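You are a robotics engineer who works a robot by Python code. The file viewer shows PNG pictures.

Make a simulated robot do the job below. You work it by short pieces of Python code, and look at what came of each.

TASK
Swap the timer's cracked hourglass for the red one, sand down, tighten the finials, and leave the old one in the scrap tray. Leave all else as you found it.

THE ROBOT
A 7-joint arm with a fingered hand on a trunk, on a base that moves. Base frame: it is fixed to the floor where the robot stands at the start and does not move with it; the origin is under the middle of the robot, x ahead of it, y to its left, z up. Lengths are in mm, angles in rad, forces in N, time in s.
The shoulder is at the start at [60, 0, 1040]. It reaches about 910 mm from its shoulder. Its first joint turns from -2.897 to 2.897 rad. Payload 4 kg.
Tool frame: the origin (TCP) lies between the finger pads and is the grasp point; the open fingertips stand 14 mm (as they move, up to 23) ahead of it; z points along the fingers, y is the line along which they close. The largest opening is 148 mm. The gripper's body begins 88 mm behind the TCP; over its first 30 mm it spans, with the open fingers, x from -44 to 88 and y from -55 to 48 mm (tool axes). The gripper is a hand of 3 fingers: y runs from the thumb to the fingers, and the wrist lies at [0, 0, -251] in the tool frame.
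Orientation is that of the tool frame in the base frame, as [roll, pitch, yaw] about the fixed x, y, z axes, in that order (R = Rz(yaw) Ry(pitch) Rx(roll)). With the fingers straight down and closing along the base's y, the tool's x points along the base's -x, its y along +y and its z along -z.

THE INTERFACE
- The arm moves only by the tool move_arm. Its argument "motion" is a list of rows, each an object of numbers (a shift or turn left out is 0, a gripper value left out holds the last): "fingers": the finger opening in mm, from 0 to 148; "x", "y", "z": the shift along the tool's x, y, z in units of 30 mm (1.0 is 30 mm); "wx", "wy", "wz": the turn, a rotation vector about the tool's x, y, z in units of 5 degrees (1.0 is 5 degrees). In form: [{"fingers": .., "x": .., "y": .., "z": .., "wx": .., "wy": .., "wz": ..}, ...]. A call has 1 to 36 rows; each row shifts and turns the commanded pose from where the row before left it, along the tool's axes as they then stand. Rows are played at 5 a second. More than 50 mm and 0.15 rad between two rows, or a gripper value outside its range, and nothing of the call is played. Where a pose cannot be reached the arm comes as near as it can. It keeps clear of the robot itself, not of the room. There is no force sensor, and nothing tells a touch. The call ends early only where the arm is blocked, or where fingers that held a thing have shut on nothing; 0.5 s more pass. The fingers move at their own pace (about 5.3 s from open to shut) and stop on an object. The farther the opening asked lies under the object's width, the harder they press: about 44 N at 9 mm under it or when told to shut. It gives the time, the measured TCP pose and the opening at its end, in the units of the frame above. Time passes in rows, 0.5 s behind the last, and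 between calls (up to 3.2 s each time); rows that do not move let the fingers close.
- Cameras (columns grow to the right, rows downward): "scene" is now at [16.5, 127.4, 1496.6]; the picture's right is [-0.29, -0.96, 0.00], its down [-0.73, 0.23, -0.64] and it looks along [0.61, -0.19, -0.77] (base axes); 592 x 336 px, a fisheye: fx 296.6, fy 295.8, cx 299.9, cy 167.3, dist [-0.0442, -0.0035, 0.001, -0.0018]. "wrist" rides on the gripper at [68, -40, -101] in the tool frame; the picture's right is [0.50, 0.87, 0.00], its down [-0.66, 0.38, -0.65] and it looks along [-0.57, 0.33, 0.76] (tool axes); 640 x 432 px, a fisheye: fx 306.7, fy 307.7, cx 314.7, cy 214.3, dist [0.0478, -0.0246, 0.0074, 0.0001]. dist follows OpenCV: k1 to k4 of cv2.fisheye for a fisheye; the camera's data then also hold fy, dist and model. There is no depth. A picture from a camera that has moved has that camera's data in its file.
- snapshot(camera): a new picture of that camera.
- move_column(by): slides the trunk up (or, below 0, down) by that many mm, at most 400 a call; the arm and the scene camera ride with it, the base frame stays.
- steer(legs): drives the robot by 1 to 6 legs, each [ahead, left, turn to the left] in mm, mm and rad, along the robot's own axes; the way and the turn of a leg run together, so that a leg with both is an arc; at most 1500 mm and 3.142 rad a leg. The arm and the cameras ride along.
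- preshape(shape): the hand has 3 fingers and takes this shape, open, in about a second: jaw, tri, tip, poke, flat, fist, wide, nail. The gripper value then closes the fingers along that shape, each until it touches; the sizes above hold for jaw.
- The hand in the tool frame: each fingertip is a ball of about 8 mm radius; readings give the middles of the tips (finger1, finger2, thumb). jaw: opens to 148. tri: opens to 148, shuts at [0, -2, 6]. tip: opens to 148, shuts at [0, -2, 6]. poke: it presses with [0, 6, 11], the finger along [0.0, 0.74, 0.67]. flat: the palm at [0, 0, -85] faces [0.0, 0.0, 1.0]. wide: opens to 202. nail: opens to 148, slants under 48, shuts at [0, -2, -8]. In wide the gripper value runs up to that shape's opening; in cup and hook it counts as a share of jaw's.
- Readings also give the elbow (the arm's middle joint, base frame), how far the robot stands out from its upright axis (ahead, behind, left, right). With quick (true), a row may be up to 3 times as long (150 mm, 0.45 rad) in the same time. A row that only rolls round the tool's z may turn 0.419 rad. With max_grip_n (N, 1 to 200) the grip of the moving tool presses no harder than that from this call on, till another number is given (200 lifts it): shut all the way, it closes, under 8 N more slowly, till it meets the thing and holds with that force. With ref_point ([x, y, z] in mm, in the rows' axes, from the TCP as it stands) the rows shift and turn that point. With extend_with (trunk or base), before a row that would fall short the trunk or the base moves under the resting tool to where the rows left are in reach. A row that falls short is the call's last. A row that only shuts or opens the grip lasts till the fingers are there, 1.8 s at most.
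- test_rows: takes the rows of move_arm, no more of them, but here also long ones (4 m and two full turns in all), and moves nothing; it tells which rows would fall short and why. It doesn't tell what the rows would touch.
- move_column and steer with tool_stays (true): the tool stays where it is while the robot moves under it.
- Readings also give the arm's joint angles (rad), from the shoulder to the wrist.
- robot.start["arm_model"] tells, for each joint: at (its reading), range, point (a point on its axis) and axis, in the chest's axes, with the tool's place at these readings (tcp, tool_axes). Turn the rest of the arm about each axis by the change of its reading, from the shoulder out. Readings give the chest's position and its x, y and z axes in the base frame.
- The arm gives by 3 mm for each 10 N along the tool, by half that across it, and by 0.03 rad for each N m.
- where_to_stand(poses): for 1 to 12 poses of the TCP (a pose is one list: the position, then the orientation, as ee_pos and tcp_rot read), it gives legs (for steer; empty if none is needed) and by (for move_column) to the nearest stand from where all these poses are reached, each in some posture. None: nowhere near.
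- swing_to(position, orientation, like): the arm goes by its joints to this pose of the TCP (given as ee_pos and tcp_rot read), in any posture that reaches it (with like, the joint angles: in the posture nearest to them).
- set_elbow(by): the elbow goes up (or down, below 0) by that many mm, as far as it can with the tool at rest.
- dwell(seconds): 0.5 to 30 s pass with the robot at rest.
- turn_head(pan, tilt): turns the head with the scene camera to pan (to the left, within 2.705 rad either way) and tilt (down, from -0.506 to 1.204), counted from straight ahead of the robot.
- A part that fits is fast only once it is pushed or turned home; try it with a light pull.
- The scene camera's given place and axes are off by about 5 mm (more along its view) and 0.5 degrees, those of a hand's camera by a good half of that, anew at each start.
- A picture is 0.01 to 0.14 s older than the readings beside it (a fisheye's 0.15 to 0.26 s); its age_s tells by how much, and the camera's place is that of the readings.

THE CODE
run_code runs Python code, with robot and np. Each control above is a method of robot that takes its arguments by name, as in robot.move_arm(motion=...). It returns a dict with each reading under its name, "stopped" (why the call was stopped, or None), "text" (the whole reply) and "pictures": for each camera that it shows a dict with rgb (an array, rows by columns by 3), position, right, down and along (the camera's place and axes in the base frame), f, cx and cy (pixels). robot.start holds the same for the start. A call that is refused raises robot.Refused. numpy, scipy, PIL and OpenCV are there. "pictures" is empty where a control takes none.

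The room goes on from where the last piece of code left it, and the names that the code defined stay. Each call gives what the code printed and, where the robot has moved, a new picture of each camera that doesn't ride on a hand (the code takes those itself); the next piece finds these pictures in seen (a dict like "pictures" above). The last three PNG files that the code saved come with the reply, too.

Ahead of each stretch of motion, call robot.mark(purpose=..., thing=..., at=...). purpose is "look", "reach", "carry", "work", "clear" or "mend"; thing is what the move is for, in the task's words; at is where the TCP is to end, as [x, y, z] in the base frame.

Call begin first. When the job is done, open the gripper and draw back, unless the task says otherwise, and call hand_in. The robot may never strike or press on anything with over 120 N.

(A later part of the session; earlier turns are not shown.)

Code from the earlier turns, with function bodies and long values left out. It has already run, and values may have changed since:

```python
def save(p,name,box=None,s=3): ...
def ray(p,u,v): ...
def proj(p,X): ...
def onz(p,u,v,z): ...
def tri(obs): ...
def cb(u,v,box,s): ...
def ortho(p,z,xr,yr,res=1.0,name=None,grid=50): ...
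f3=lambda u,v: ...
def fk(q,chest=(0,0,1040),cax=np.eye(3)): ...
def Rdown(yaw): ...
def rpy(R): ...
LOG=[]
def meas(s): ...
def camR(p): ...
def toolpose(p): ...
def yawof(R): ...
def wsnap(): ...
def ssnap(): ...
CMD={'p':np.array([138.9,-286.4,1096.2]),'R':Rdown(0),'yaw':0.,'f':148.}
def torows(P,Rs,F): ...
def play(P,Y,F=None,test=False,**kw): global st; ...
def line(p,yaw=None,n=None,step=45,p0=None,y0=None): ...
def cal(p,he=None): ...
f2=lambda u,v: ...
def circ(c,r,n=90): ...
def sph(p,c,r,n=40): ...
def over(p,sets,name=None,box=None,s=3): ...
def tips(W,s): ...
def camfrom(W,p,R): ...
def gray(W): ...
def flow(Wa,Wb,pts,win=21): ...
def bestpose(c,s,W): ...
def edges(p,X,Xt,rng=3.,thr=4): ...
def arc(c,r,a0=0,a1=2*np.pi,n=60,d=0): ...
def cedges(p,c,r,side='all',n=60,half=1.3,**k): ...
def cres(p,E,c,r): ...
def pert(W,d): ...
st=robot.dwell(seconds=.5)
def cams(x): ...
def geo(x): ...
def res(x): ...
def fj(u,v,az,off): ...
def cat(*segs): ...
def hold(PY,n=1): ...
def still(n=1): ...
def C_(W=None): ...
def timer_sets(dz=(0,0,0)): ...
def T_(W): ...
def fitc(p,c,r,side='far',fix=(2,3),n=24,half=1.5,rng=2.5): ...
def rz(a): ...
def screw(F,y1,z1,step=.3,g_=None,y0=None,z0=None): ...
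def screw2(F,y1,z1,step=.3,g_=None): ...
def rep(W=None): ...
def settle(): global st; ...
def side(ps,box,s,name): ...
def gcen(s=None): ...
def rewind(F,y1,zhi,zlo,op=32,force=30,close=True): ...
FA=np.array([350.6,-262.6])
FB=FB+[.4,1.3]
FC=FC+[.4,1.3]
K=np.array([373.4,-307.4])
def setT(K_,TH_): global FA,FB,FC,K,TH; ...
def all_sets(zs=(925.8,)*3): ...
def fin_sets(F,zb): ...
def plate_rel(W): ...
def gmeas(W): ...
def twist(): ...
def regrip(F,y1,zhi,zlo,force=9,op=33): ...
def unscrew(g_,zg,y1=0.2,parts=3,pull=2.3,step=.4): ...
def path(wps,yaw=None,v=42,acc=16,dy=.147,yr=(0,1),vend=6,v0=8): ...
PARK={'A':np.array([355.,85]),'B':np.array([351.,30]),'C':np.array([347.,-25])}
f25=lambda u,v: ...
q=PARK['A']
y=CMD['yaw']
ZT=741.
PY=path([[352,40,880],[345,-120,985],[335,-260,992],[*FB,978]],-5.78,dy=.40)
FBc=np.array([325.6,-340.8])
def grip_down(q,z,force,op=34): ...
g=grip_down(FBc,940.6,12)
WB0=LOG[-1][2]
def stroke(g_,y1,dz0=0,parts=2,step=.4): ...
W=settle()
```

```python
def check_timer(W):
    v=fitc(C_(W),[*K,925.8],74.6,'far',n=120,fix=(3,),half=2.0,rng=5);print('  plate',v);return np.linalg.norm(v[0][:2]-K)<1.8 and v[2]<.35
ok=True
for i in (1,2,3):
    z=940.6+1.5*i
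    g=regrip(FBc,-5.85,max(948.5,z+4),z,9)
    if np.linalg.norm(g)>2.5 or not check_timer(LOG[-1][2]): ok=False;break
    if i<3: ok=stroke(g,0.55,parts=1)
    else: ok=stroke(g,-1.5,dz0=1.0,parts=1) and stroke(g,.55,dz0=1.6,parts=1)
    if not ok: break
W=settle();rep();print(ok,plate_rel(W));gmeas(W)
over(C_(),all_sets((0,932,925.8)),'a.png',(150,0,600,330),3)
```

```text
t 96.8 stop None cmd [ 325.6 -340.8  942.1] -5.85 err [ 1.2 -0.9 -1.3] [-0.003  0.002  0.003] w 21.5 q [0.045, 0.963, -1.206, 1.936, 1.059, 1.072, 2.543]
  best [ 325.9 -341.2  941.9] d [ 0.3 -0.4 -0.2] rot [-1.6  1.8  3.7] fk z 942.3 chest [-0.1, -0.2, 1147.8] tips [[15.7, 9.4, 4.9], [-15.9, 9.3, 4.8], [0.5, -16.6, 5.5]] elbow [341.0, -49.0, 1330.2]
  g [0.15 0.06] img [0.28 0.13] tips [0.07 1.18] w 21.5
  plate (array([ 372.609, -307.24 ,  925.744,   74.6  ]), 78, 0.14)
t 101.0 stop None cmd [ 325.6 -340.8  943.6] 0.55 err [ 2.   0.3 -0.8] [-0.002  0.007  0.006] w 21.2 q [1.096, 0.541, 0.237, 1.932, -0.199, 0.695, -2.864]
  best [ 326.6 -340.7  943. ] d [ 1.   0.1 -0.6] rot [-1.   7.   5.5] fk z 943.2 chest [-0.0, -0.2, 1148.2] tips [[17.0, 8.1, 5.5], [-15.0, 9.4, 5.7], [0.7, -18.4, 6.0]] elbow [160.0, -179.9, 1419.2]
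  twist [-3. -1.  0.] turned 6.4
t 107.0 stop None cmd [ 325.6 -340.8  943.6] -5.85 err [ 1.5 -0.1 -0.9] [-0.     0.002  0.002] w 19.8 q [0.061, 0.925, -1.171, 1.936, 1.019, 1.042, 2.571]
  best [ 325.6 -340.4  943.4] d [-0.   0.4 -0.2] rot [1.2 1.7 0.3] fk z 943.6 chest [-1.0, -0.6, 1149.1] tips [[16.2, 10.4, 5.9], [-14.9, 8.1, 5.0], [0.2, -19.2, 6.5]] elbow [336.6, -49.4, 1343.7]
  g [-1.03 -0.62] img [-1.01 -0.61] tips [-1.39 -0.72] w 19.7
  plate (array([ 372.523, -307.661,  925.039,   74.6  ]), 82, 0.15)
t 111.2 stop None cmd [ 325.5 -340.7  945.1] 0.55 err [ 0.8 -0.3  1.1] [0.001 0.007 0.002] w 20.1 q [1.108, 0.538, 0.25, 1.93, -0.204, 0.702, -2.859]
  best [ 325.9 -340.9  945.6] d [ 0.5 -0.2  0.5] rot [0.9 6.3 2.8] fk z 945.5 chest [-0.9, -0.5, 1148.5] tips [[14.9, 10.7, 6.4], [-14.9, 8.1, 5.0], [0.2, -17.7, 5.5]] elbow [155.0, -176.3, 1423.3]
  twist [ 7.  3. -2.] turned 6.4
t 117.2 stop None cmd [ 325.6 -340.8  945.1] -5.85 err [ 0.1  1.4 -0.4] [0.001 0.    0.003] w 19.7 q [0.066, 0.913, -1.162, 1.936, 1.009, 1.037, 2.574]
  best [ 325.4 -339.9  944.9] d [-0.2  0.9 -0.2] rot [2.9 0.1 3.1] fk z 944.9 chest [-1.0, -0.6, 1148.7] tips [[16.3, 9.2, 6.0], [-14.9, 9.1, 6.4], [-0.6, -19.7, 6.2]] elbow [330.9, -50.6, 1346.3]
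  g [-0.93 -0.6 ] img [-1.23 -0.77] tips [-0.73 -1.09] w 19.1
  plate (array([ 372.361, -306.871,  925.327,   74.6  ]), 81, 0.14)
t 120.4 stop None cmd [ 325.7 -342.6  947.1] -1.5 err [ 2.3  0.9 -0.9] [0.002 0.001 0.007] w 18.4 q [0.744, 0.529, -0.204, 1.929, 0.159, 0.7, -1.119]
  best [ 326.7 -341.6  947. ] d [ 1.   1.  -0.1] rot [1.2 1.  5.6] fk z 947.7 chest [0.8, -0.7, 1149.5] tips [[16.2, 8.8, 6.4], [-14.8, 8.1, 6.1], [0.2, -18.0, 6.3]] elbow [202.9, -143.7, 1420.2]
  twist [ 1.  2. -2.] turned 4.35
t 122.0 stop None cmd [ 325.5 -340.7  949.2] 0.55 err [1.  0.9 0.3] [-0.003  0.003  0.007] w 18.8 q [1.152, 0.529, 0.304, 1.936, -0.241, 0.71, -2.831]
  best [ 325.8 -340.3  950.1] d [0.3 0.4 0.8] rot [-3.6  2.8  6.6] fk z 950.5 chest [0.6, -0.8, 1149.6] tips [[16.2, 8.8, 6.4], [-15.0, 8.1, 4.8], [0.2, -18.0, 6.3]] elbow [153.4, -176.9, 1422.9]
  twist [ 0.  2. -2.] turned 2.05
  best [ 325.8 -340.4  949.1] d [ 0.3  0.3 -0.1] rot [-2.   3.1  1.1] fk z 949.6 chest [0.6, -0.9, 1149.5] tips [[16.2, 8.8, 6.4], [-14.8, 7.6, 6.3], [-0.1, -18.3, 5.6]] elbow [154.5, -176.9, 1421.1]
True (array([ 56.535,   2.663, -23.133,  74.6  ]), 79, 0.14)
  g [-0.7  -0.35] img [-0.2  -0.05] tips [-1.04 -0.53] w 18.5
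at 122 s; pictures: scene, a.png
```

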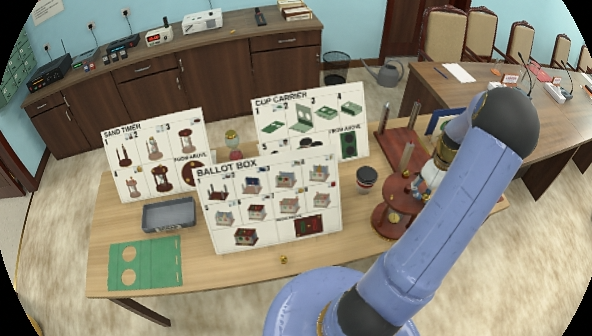

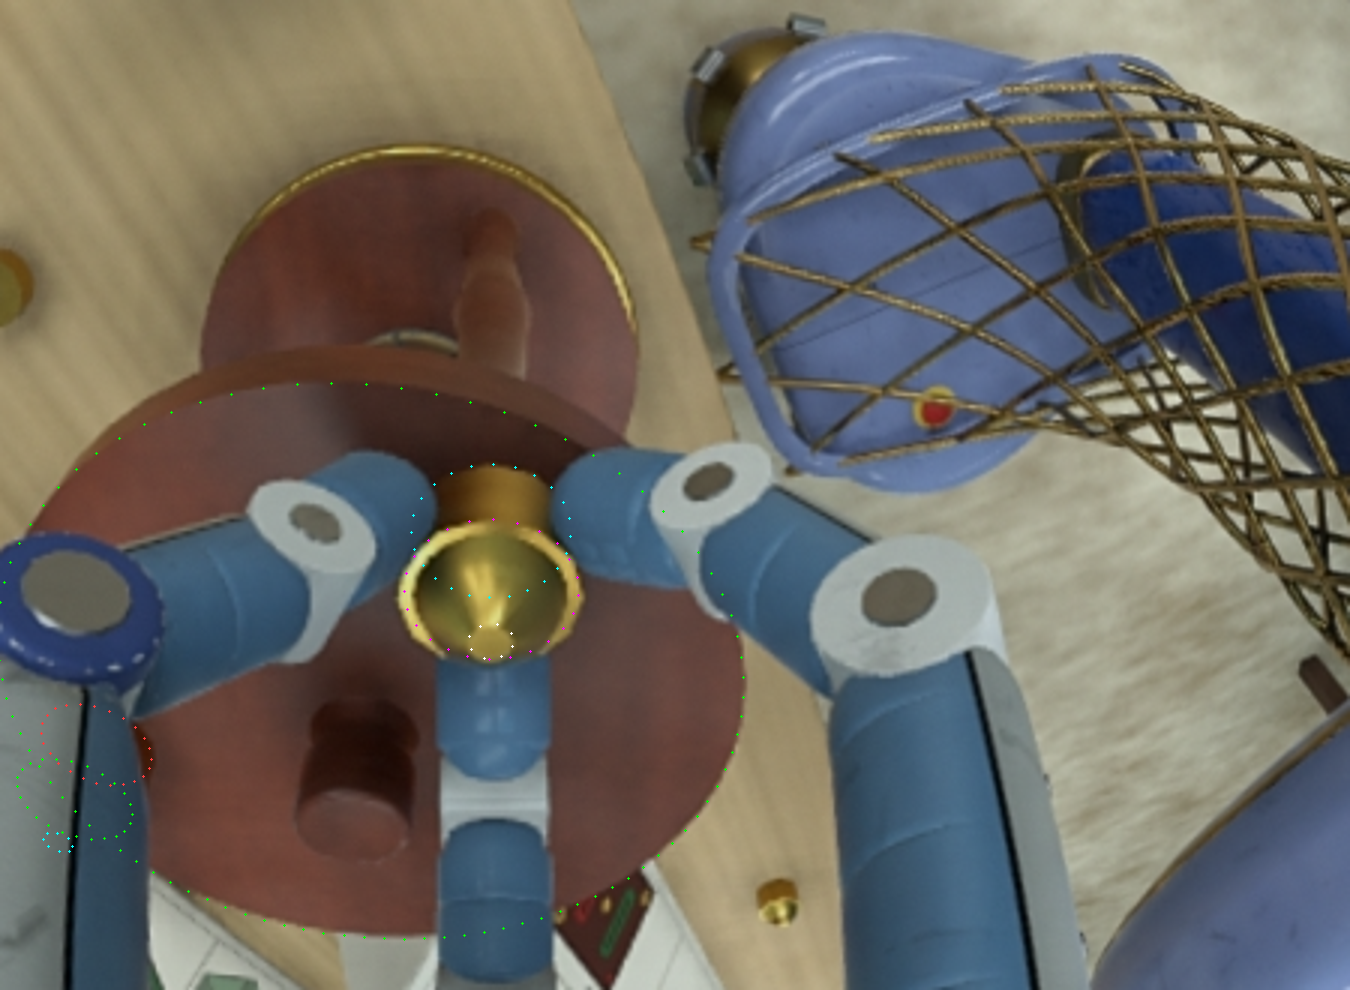

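```python
def fin_basez(W,g_):
    v=fitc(T_(W),[*g_,0.5],12.3,'far',fix=(0,1,3),n=30,half=1.3,rng=4);print('  rim z in hand',v);return v[0][2]-15
def park(name,label,yaw=-0.6):
    q=PARK[name];W=LOG[-1][2];zb=fin_basez(W,gmeas(W));zb=float(np.clip(zb,-16.5,-14))
    robot.mark(purpose='carry',thing=label,at=[*q,ZT-zb])
    p=CMD['p'];y=CMD['yaw']
    play([p+[0,0,3.5]],[y]);d=rep()
    if d[2]<-2: print('still held');return False
    PY=path([[p[0],p[1],978],[(p[0]+345)/2,p[1]+45,985],[345,-180,980],[348,(q[1]-180)/2+20,915],[*q,790]],yaw,yr=(.2,1),vend=18)
    z=ZT-zb-.8
    PY=cat(PY,([[*q,a] for a in (772,z+6,z+2,z)],[yaw]*4))
    play(*PY);W=settle();rep();return True
if park('B','second finial'):
    save(LOG[-1][2],'a.png',s=2.5)
```

```text
g [-0.7  -0.35] img [-0.2  -0.05] tips [-1.04 -0.53] w 18.5
  rim z in hand (array([-0.704, -0.347, -1.03 , 12.3  ]), 22, 0.49)
t 122.9 stop None cmd [ 325.5 -340.7  952.7] 0.55 err [ 0.8  1.  -1. ] [-0.004  0.002  0.002] w 18.5 q [1.152, 0.524, 0.304, 1.934, -0.237, 0.716, -2.829]
  best [ 326.1 -340.5  952.6] d [ 0.7  0.2 -0.1] rot [-3.9  2.2  1.6] fk z 953.1 chest [0.5, -0.8, 1149.5] tips [[16.2, 8.8, 6.4], [-14.8, 7.6, 6.3], [-0.1, -18.3, 5.6]] elbow [152.8, -178.2, 1425.0]
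t 126.9 stop None cmd [351.   30.  756.2] -0.6 err [ 0.1 -0.7 -0.3] [ 0.006  0.004 -0.001] w 18.5 q [-0.103, 0.892, -0.005, 2.339, -0.115, -0.086, -0.756]
  best [350.6  29.7 757. ] d [-0.4 -0.3  0.8] rot [ 6.   3.  -0.8] fk z 757.7 chest [0.6, -0.7, 1149.5] tips [[16.2, 8.8, 6.4], [-14.8, 7.6, 6.3], [-0.1, -18.3, 5.6]] elbow [343.4, 30.0, 1332.1]
at 127 s; pictures: scene, a.png
```

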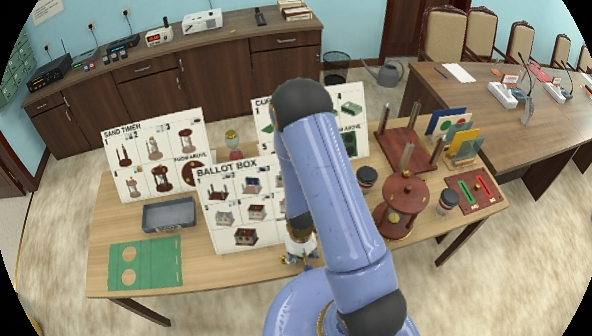

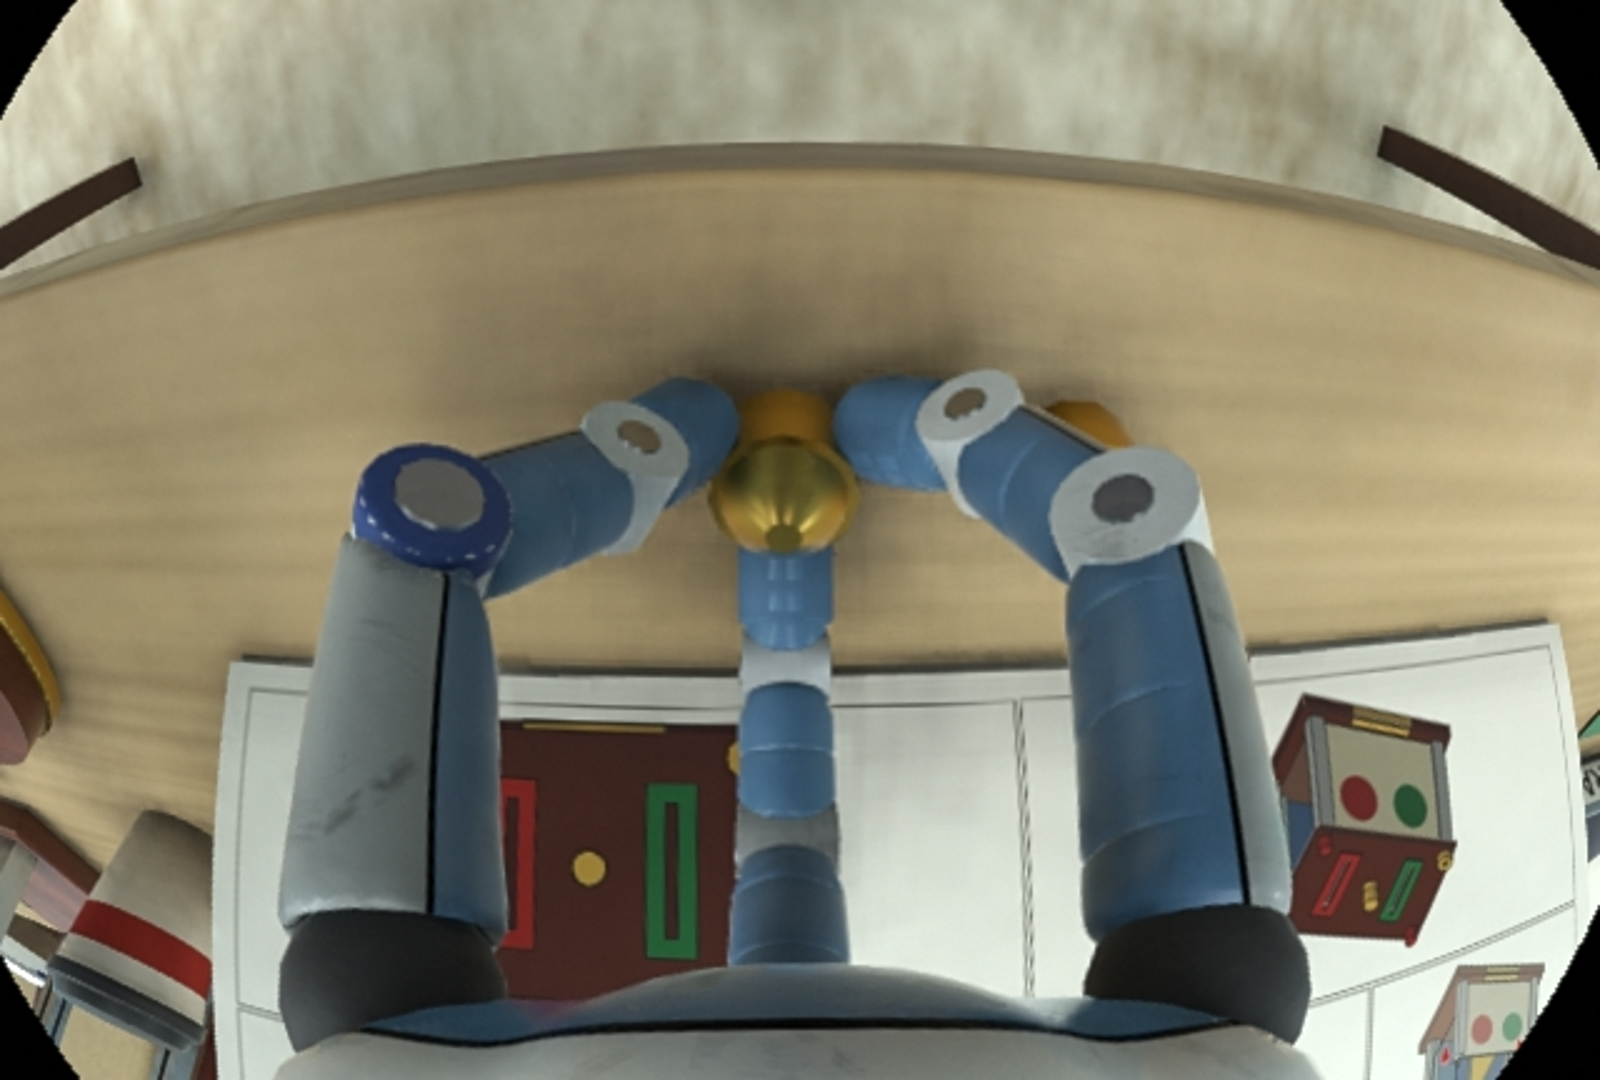

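```python
def release_up(label,op=34,h=40):
    p=CMD['p'];y=CMD['yaw'];robot.mark(purpose='clear',thing=label,at=list(p+[0,0,h]))
    play([p+[0,0,.6],p+[0,0,.6],p+[0,0,11],p+[0,0,h]],[y]*4,op)
release_up('second finial')
robot.mark(purpose='reach',thing='third finial',at=[*FC,941])
PY=path([[350,-5,875],[360,-140,980],[400,-260,992],[*FC,978]],-5.78,dy=.40)
print(len(PY[0]));play(*PY,34,quick=True);W=settle();rep()
check_timer(W);vC=fitc(C_(W),[*FC,940.8],12.3,'all',n=40);print(vC);WCh=W
over(C_(),all_sets((0,0,925.8))+[circ([*F,925.8],3,12) for F in (FA,FB)],'a.png',(150,0,600,330),3.5)
save(ssnap(),'b.png',(230,130,470,290),6)
```

```text
t 129.5 stop None cmd [351.   30.  796.2] -0.6 err [-1.6 -0.  -1.1] [ 0.006  0.004 -0.001] w 34.1 q [-0.089, 0.754, 0.007, 2.395, -0.122, -0.005, -0.754]
14
t 132.6 stop None cmd [ 425.4 -331.9  978. ] -5.78 err [ 0.5  0.8 -1.2] [ 0.007  0.004 -0.002] w 34.2 q [-0.014, 1.0, -1.201, 1.651, 0.988, 1.225, 2.789]
  best [ 425.8 -330.8  977.3] d [ 0.4  1.1 -0.7] rot [6.3 3.3 2.5] fk z 977.4 chest [0.6, -0.8, 1150.0] tips [[22.3, 13.2, 6.4], [-20.6, 11.7, 6.1], [-0.7, -24.8, 5.4]] elbow [347.6, -30.1, 1320.2]
  plate (array([ 373.044, -308.506,  925.982,   74.6  ]), 100, 0.1)
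(array([ 425.789, -332.518,  940.8  ,   12.3  ]), 30, 0.41)
at 133 s; pictures: scene, a.png, b.png
```

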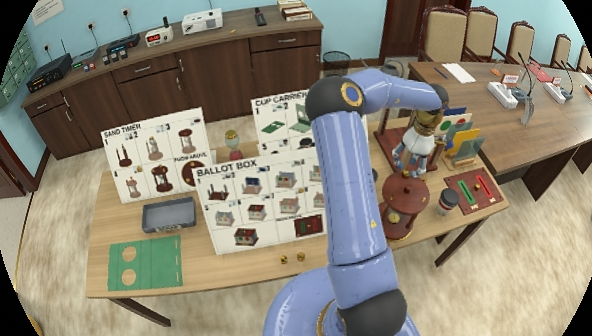

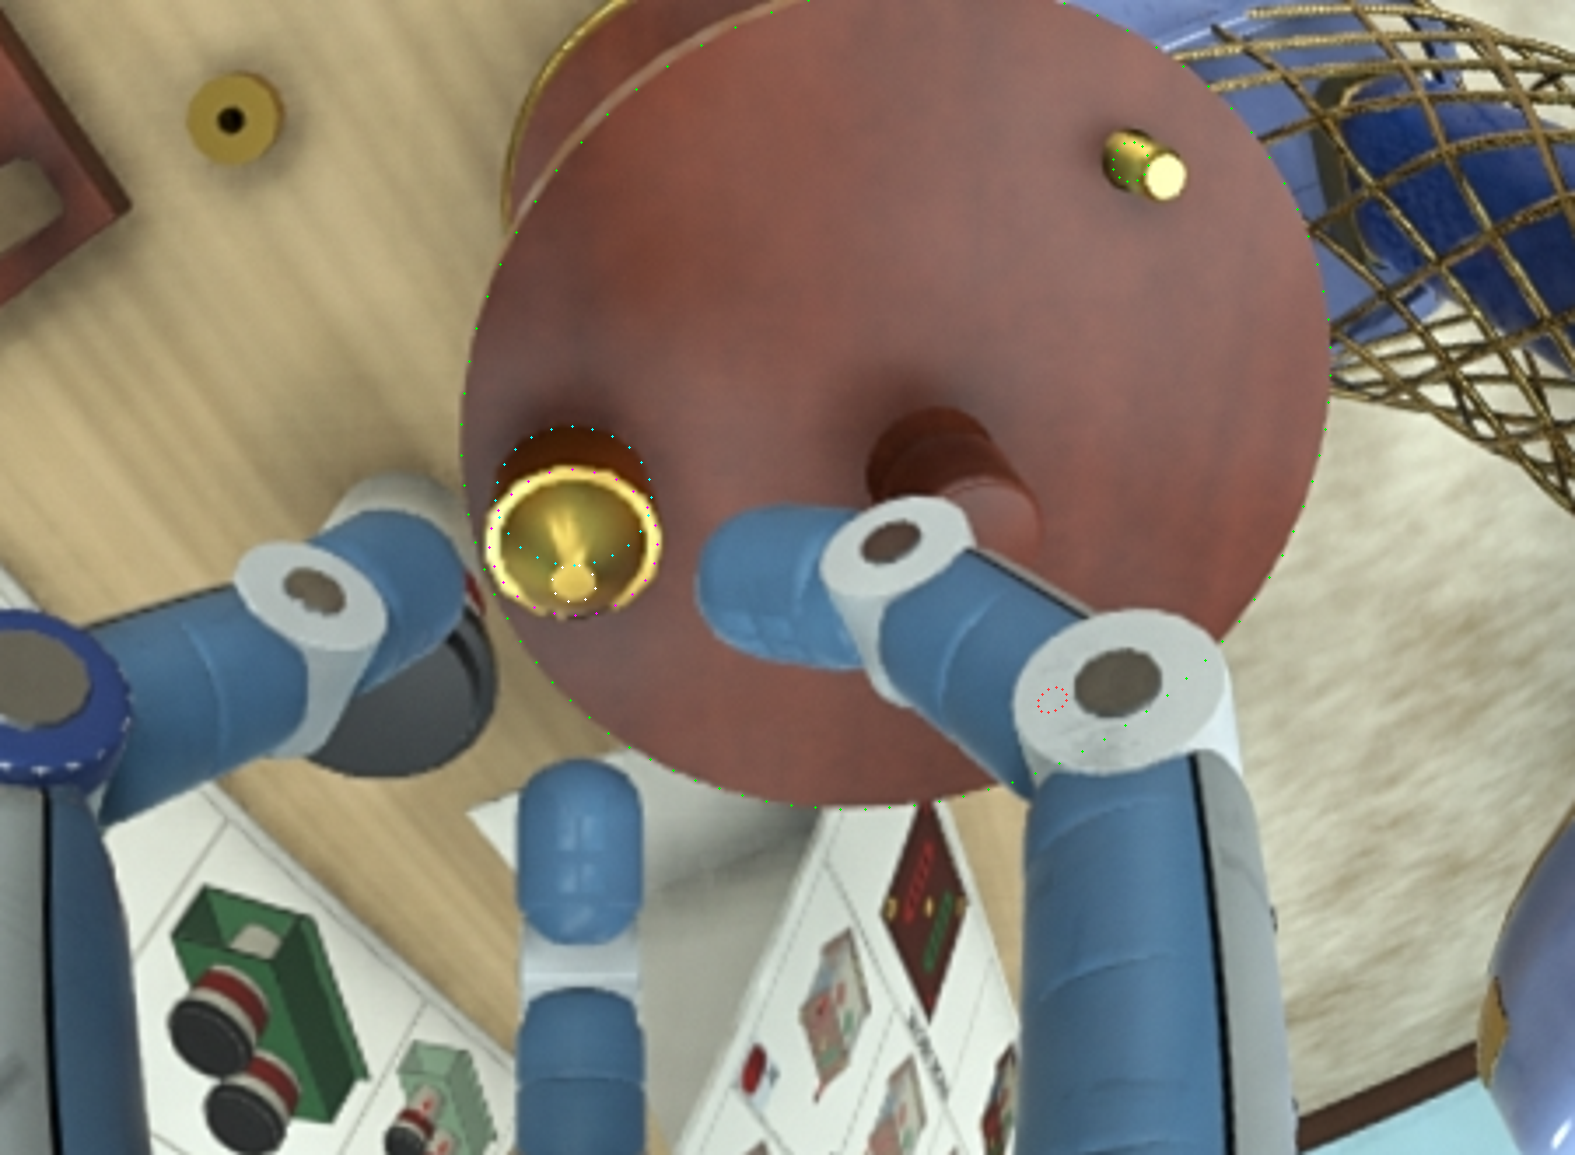

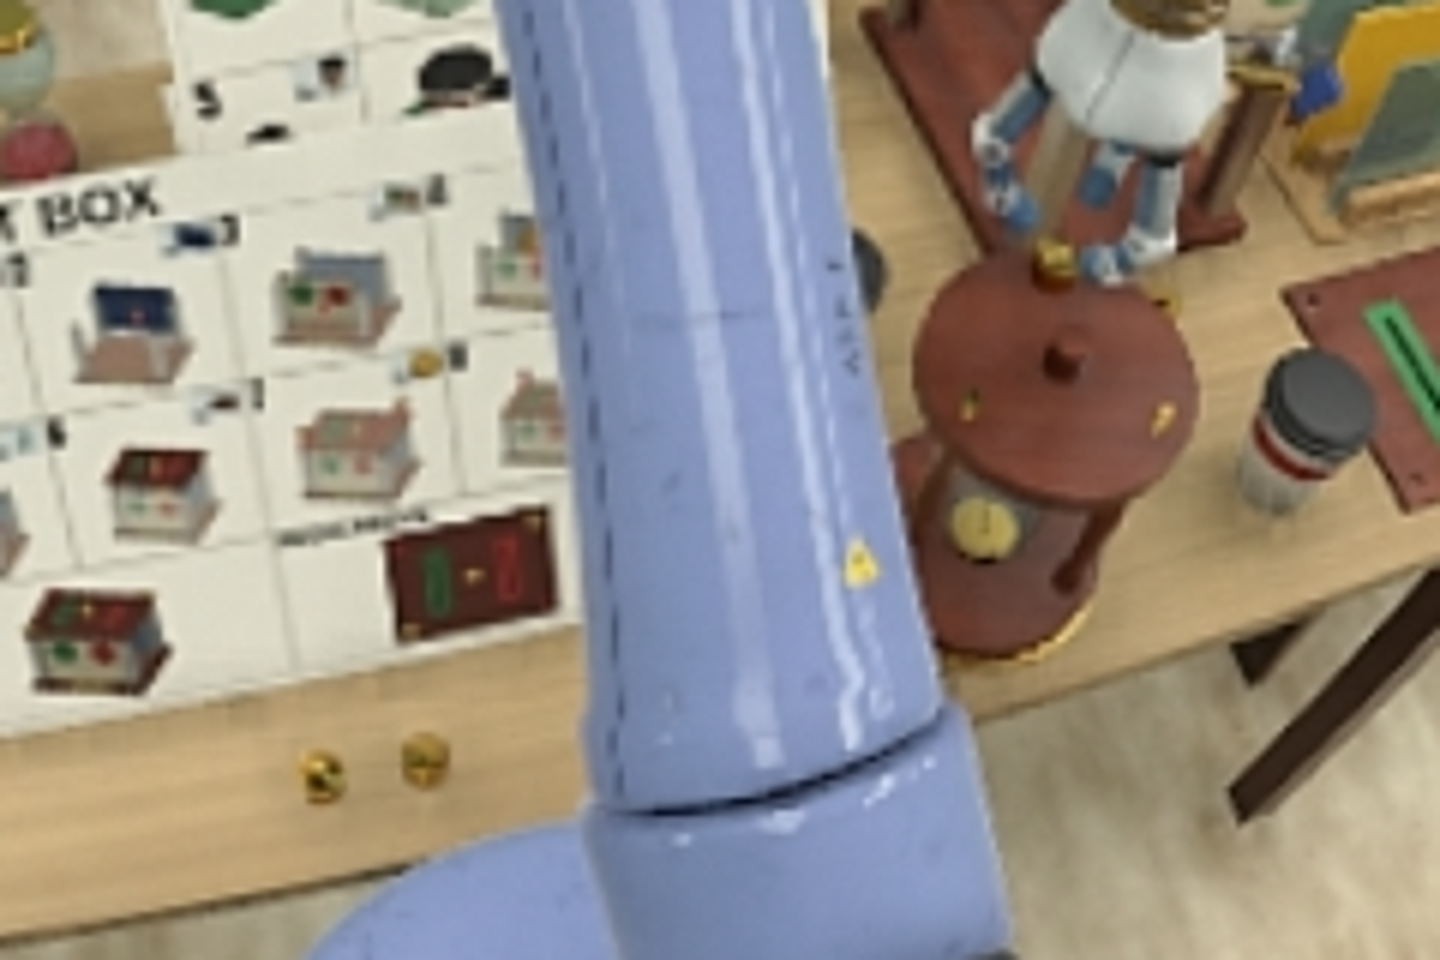

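```python
FCc=np.array([425.2,-332.7])
g=grip_down(FCc,940.8,12);WC0=LOG[-1][2];print(plate_rel(WC0))
robot.mark(purpose='work',thing='third finial (unscrew)',at=[*FCc,950])
ok=np.linalg.norm(g)<2.5 and stroke(g,0.6)
for i in (1,2,3):
    if not ok: break
    z=940.6+1.5*i
    g=regrip(FCc,-5.78,max(948.5,z+4),z,9)
    if np.linalg.norm(g)>2.5 or not check_timer(LOG[-1][2]): ok=False;break
    if i<3: ok=stroke(g,0.6,parts=1)
    else: ok=stroke(g,-1.5,dz0=1.0,parts=1) and stroke(g,.6,dz0=1.6,parts=1)
W=settle();rep();print(ok,plate_rel(W));gmeas(W)
over(C_(),all_sets((0,0,933)),'a.png',(150,0,600,330),3)
```

```text
t 135.4 stop None cmd [ 425.2 -332.7  940.8] -5.78 err [0.7 0.4 0.8] [0.003 0.003 0.005] w 20.9 q [0.01, 1.042, -1.145, 1.67, 1.035, 1.159, 2.756]
  best [ 426.1 -332.6  942. ] d [0.9 0.1 1.2] rot [3.  1.8 6. ] fk z 942.4 chest [0.8, -0.9, 1150.0] tips [[14.9, 8.4, 5.3], [-16.6, 8.9, 5.7], [1.2, -16.6, 5.9]] elbow [356.4, -35.5, 1304.1]
  g [-0.16  0.69] img [-0.87  0.28] tips [0.97 0.85] w 20.9
(array([-34.123,  46.741, -16.563,  74.6  ]), 93, 0.16)
t 138.0 stop None cmd [ 424.2 -331.7  941.6] -2.59 err [ 1.1 -0.3  0.1] [ 0.001 -0.003  0.006] w 20.8 q [0.361, 0.73, -0.525, 1.684, 0.463, 0.853, -0.072]
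  best [ 425.  -331.4  941.4] d [ 0.8  0.2 -0.1] rot [ 1.  -2.3  5.6] fk z 941.3 chest [0.7, -0.4, 1150.5] tips [[15.5, 9.0, 5.3], [-14.9, 9.0, 4.7], [-0.2, -15.5, 5.0]] elbow [286.8, -106.3, 1381.9]
  twist [-4.  4. -2.] turned 3.19
t 139.9 stop None cmd [ 425.2 -332.7  942.3] 0.6 err [ 1.7  0.9 -0.2] [-0.003  0.     0.008] w 20.7 q [0.888, 0.675, 0.209, 1.676, -0.182, 0.808, -2.777]
  best [ 426.6 -331.8  942.6] d [1.3 0.8 0.3] rot [-2.5  0.1  8.3] fk z 942.9 chest [0.8, -0.5, 1150.3] tips [[15.5, 9.0, 5.3], [-14.9, 9.0, 4.7], [0.2, -17.8, 5.3]] elbow [217.5, -181.1, 1394.0]
  twist [ 1. -1. -0.] turned 6.38
t 146.1 stop None cmd [ 425.2 -332.7  942.1] -5.78 err [ 0.4  1.3 -0.4] [ 0.    -0.001  0.005] w 21.4 q [0.01, 1.033, -1.138, 1.677, 1.03, 1.147, 2.756]
  best [ 425.7 -331.7  942.3] d [0.5 1.  0.2] rot [ 1.1 -2.   6.1] fk z 942.6 chest [0.6, -0.4, 1150.1] tips [[14.4, 8.6, 5.7], [-15.7, 9.0, 6.1], [0.1, -18.8, 4.8]] elbow [357.3, -36.4, 1307.9]
  g [-0.31 -0.09] img [-0.76 -0.35] tips [ 0.78 -0.91] w 21.4
  plate (array([ 373.362, -308.158,  925.532,   74.6  ]), 92, 0.15)
t 150.3 stop None cmd [ 425.2 -332.7  943.6] 0.6 err [ 1.9  1.3 -0.1] [0.004 0.004 0.009] w 22.4 q [0.906, 0.677, 0.23, 1.672, -0.195, 0.82, -2.768]
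  best [ 425.9 -331.9  943.9] d [0.7 0.8 0.3] rot [4.3 3.  7.1] fk z 944.0 chest [0.8, 0.1, 1149.5] tips [[15.1, 8.5, 5.7], [-15.1, 8.7, 4.7], [0.0, -18.0, 4.7]] elbow [213.9, -184.4, 1391.5]
  twist [ 0. -1.  0.] turned 6.38
t 156.4 stop None cmd [ 425.2 -332.7  943.6] -5.78 err [ 1.2  0.7 -0.3] [ 0.001 -0.001  0.004] w 21.8 q [0.009, 1.033, -1.141, 1.676, 1.028, 1.152, 2.759]
  best [ 425.8 -331.8  943.7] d [0.6 0.9 0.1] rot [ 2.9 -0.1  4.1] fk z 943.6 chest [0.6, 0.2, 1150.0] tips [[16.0, 9.9, 6.8], [-16.1, 9.5, 4.9], [0.0, -18.6, 6.3]] elbow [357.0, -34.9, 1311.5]
  g [-0.58  0.06] img [-1.08 -0.23] tips [-0.07  0.1 ] w 21.8
  plate (array([ 373.146, -307.898,  925.386,   74.6  ]), 91, 0.13)
t 160.6 stop None cmd [ 425.2 -332.6  945.1] 0.6 err [ 2.1  1.2 -0.1] [-0.003  0.001  0.008] w 20.8 q [0.897, 0.67, 0.22, 1.674, -0.19, 0.817, -2.772]
  best [ 426.3 -332.2  945.8] d [1.1 0.5 0.7] rot [-2.8  0.7  8.3] fk z 946.4 chest [0.9, 0.4, 1149.7] tips [[16.0, 9.9, 6.8], [-14.7, 9.3, 4.9], [-0.2, -17.8, 5.8]] elbow [213.5, -178.9, 1387.2]
  twist [ 3. -0. -3.] turned 6.38
t 166.5 stop None cmd [ 425.2 -332.7  945.1] -5.78 err [-0.5  1.7 -0.8] [0.    0.002 0.006] w 20.2 q [0.01, 1.023, -1.14, 1.676, 1.016, 1.148, 2.761]
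  best [ 424.8 -332.4  946.1] d [-0.4  0.3  1. ] rot [-0.9  0.3  6.6] fk z 947.0 chest [-0.7, -0.6, 1148.2] tips [[15.1, 7.9, 5.7], [-16.4, 9.4, 6.0], [0.4, -17.4, 5.7]] elbow [356.0, -38.1, 1310.6]
  g [0.06 0.16] img [-0.57 -0.21] tips [1.04 0.36] w 20.2
  plate (array([ 372.866, -308.224,  926.164,   74.6  ]), 86, 0.13)
t 169.6 stop None cmd [ 425.  -332.5  947.1] -1.5 err [-1.2  0.8 -0.8] [-0.002  0.002  0.007] w 19.9 q [0.536, 0.67, -0.276, 1.681, 0.229, 0.822, -0.988]
  best [ 424.1 -331.6  947.3] d [-0.9  0.9  0.2] rot [-2.4  1.9  5.9] fk z 947.6 chest [-0.3, -0.5, 1148.7] tips [[15.2, 8.5, 5.9], [-16.4, 9.4, 6.0], [0.4, -17.4, 5.7]] elbow [259.4, -127.4, 1391.4]
  twist [-3.  0.  4.] turned 4.28
t 171.3 stop None cmd [ 425.2 -332.7  949.2] 0.6 err [1.2 1.4 2.3] [0.    0.005 0.008] w 20.4 q [0.901, 0.665, 0.225, 1.669, -0.19, 0.833, -2.77]
  best [ 425.8 -332.   950.5] d [0.6 0.7 1.3] rot [0.9 4.8 6.3] fk z 950.3 chest [0.2, 0.0, 1150.4] tips [[16.3, 7.0, 6.0], [-14.2, 10.3, 5.8], [0.4, -17.4, 5.7]] elbow [212.5, -179.1, 1393.9]
  twist [-7. -5.  1.] turned 2.1
  best [ 426.5 -331.6  950.4] d [1.2 1.1 1.1] rot [2.8 4.7 2.1] fk z 949.9 chest [0.1, -0.1, 1150.3] tips [[14.6, 8.1, 5.9], [-16.3, 9.3, 5.6], [0.4, -17.4, 5.7]] elbow [212.5, -179.1, 1393.9]
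True (array([-29.731,  48.364, -24.58 ,  74.6  ]), 87, 0.14)
  g [-0.18  0.58] img [-0.84  0.19] tips [1.18 0.18] w 21.7
at 172 s; pictures: scene, a.png
```

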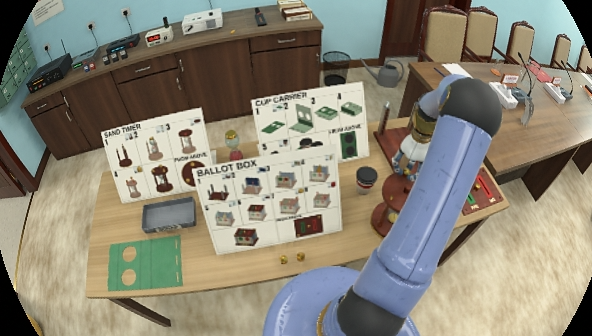

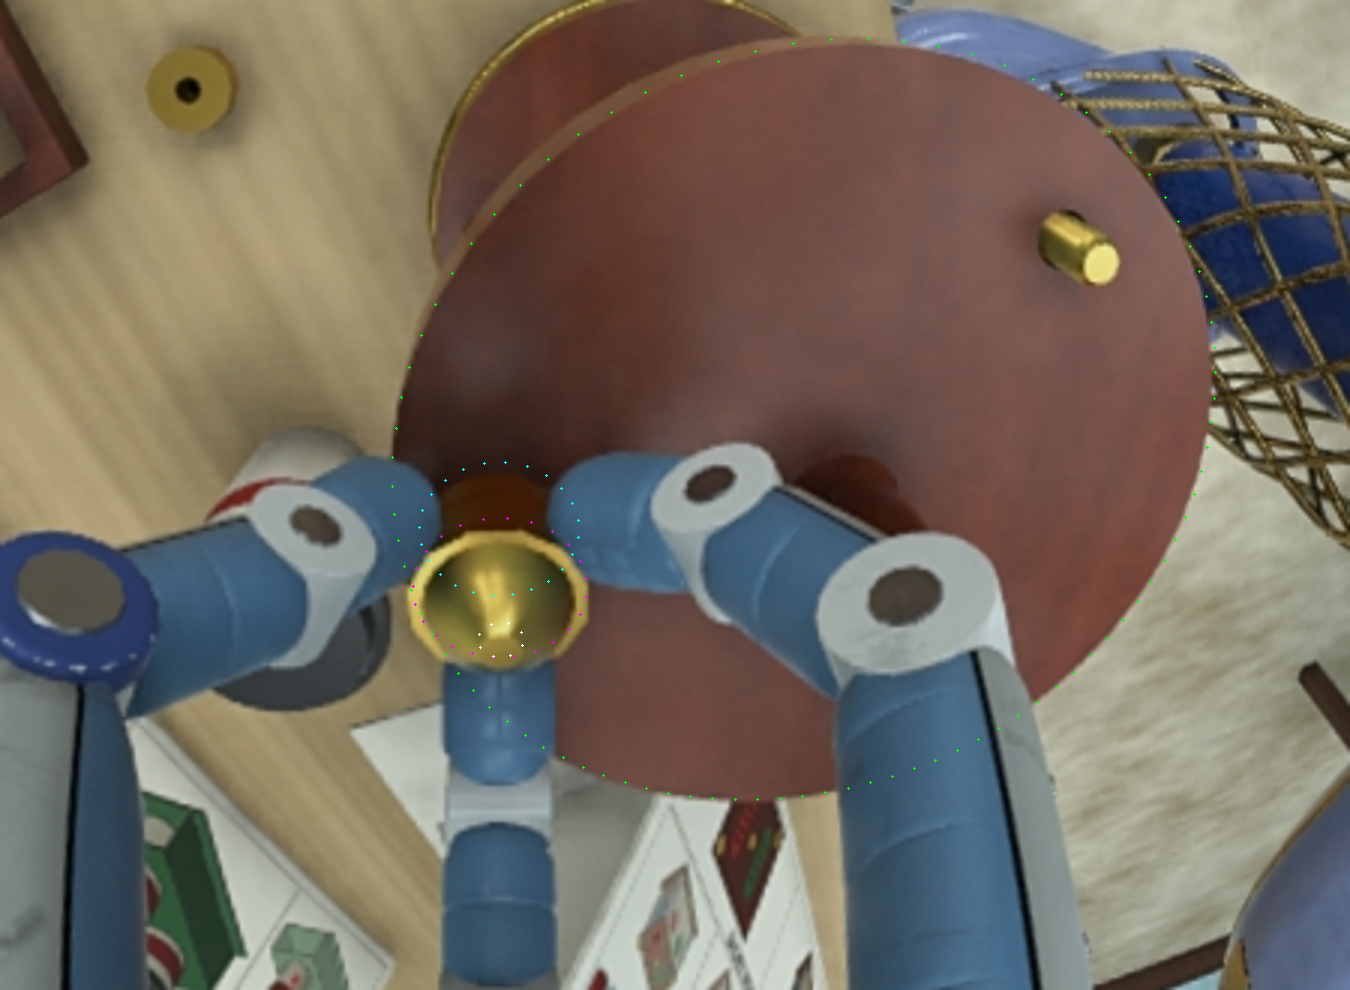

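```python
WC4=W
if park('C','third finial'):
    save(LOG[-1][2],'a.png',s=2.5)
```

```text
g [-0.18  0.58] img [-0.84  0.19] tips [1.18 0.18] w 21.7
  rim z in hand (array([-0.18 ,  0.578,  0.465, 12.3  ]), 23, 0.31)
t 172.3 stop None cmd [ 425.2 -332.7  952.7] 0.6 err [ 0.2  0.  -0.5] [0.002 0.005 0.002] w 21.7 q [0.902, 0.66, 0.227, 1.669, -0.187, 0.84, -2.768]
  best [ 425.2 -331.6  952.8] d [-0.   1.1  0.1] rot [3.1 4.6 1.9] fk z 952.9 chest [-0.0, -0.1, 1150.3] tips [[14.6, 8.1, 5.9], [-16.3, 9.3, 5.6], [0.4, -17.4, 5.7]] elbow [212.2, -181.1, 1394.6]
t 176.2 stop None cmd [347.  -25.  754.7] -0.6 err [ 0.5  2.  -0.4] [-0.001  0.002  0.008] w 20.5 q [0.077, 0.897, -0.002, 2.353, 0.002, -0.11, -1.058]
  best [346.6 -23.3 755.3] d [-0.4  1.7  0.6] rot [-2.  -0.4  7.4] fk z 755.6 chest [0.1, 0.1, 1150.3] tips [[14.7, 8.9, 6.3], [-16.3, 9.3, 5.6], [0.4, -17.4, 5.7]] elbow [346.6, -22.3, 1330.4]
at 177 s; pictures: scene, a.png
```

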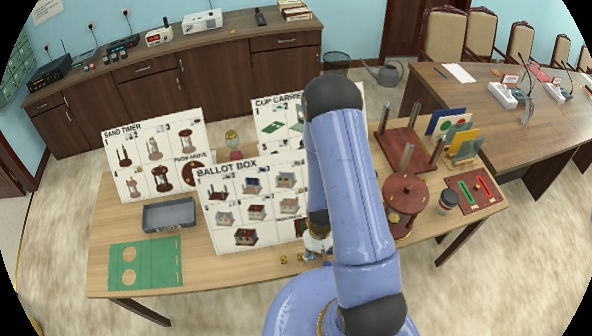

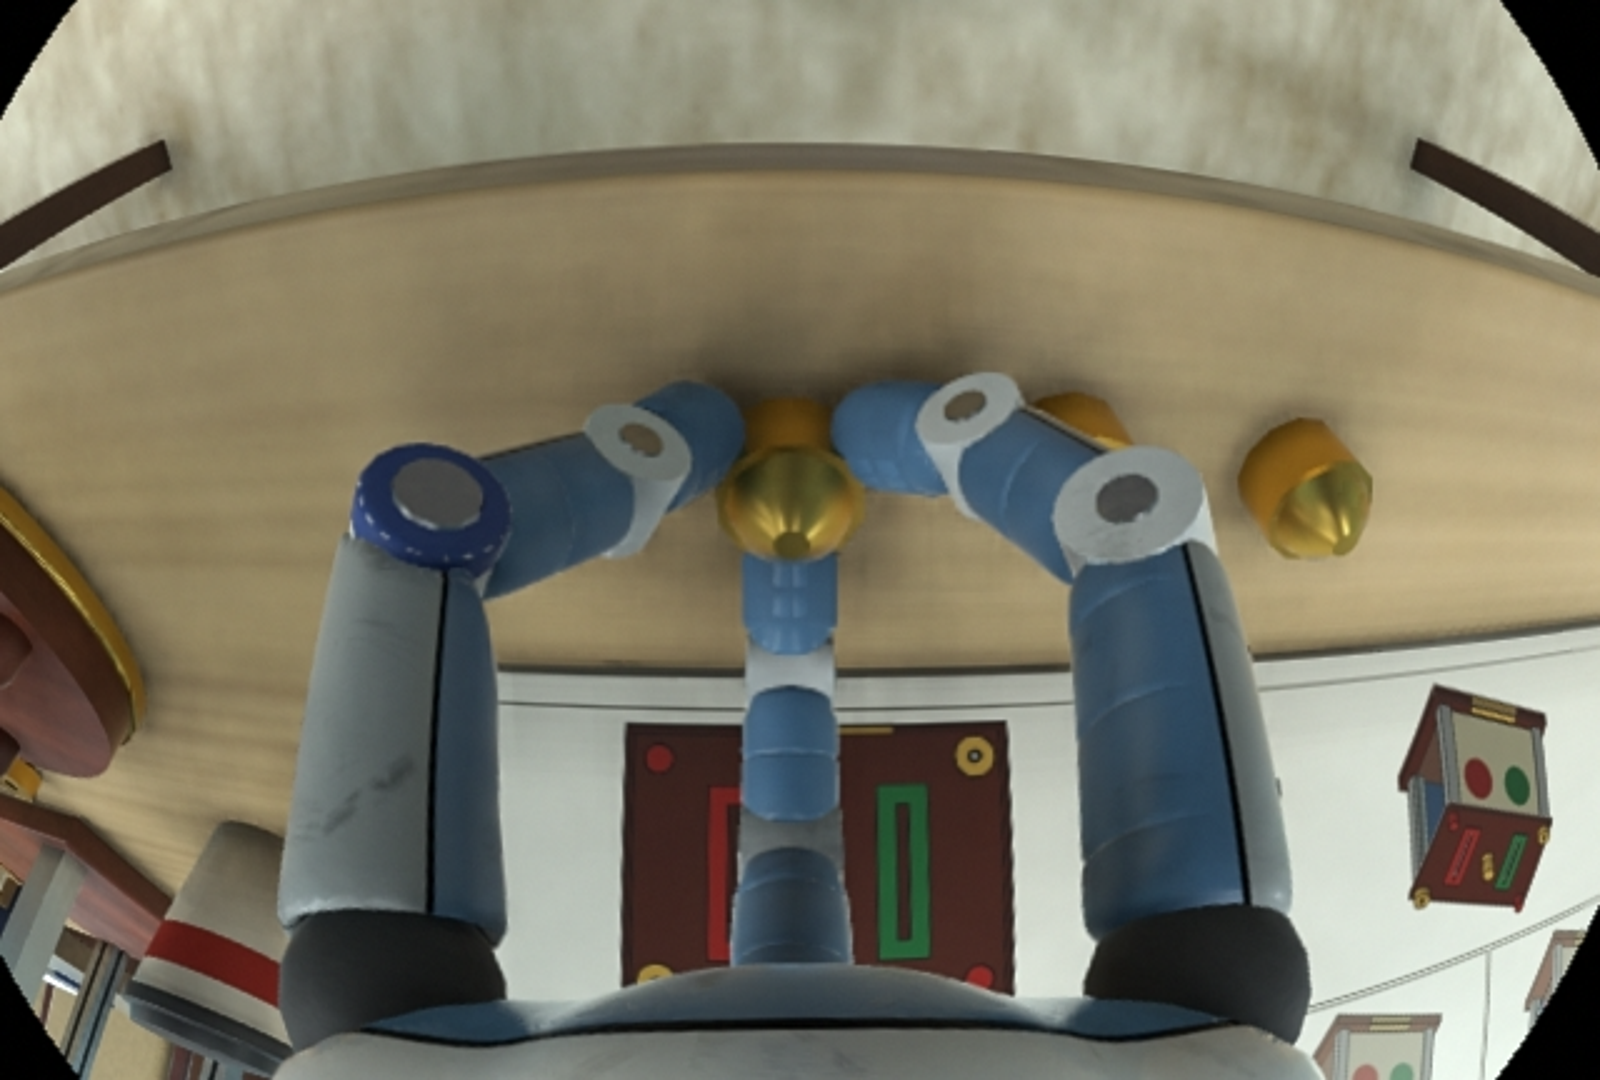

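```python
release_up('third finial')
robot.mark(purpose='reach',thing="timer's top plate (knob)",at=[*K,945])
play(*path([[346,-45,870],[352,-150,975],[365,-255,990],[*K,978]],0.09),34);W=settle();rep()
check_timer(W);WKh=W
def stud_sets(zt=940): return [circ([*F,z],r,12) for F in (FA,FB,FC) for z,r in((925.8,4.5),(zt,3))]
over(C_(),[circ([*K,925.8],74.6),circ([*K,949],10,24),circ([*K,925.8],11,24)]+stud_sets(),'a.png',(100,0,550,330),3.5)
over(C_(WB0),[circ([*K,925.8],74.6),circ([*K,915.8],74.6),circ([*K,913.8],74.6),circ([*K,949],10,24),circ([*K,925.8],11,24),circ([*K,741],79),circ([*K,761],75)],'b.png',(150,30,450,330),4)
```

```text
t 178.8 stop None cmd [347.  -25.  794.7] -0.6 err [-0.7  0.2  1.4] [-0.002  0.001  0.005] w 33.8 q [0.082, 0.752, -0.003, 2.409, -0.007, -0.021, -1.054]
t 181.9 stop None cmd [ 373.  -307.8  978. ] 0.09 err [ 0.7 -1.7  0.4] [0.002 0.005 0.004] w 33.9 q [0.857, 0.476, 0.096, 1.883, -0.061, 0.791, -2.395]
  best [ 372.6 -308.6  978.3] d [-0.4 -0.8  0.3] rot [3.4 3.4 3.8] fk z 978.6 chest [-1.0, -1.4, 1149.1] tips [[22.7, 13.4, 5.8], [-21.4, 12.4, 6.1], [0.5, -24.9, 5.9]] elbow [186.8, -139.1, 1433.1]
  plate (array([ 373.226, -307.525,  925.364,   74.6  ]), 96, 0.16)
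at 182 s; pictures: scene, a.png, b.png
```

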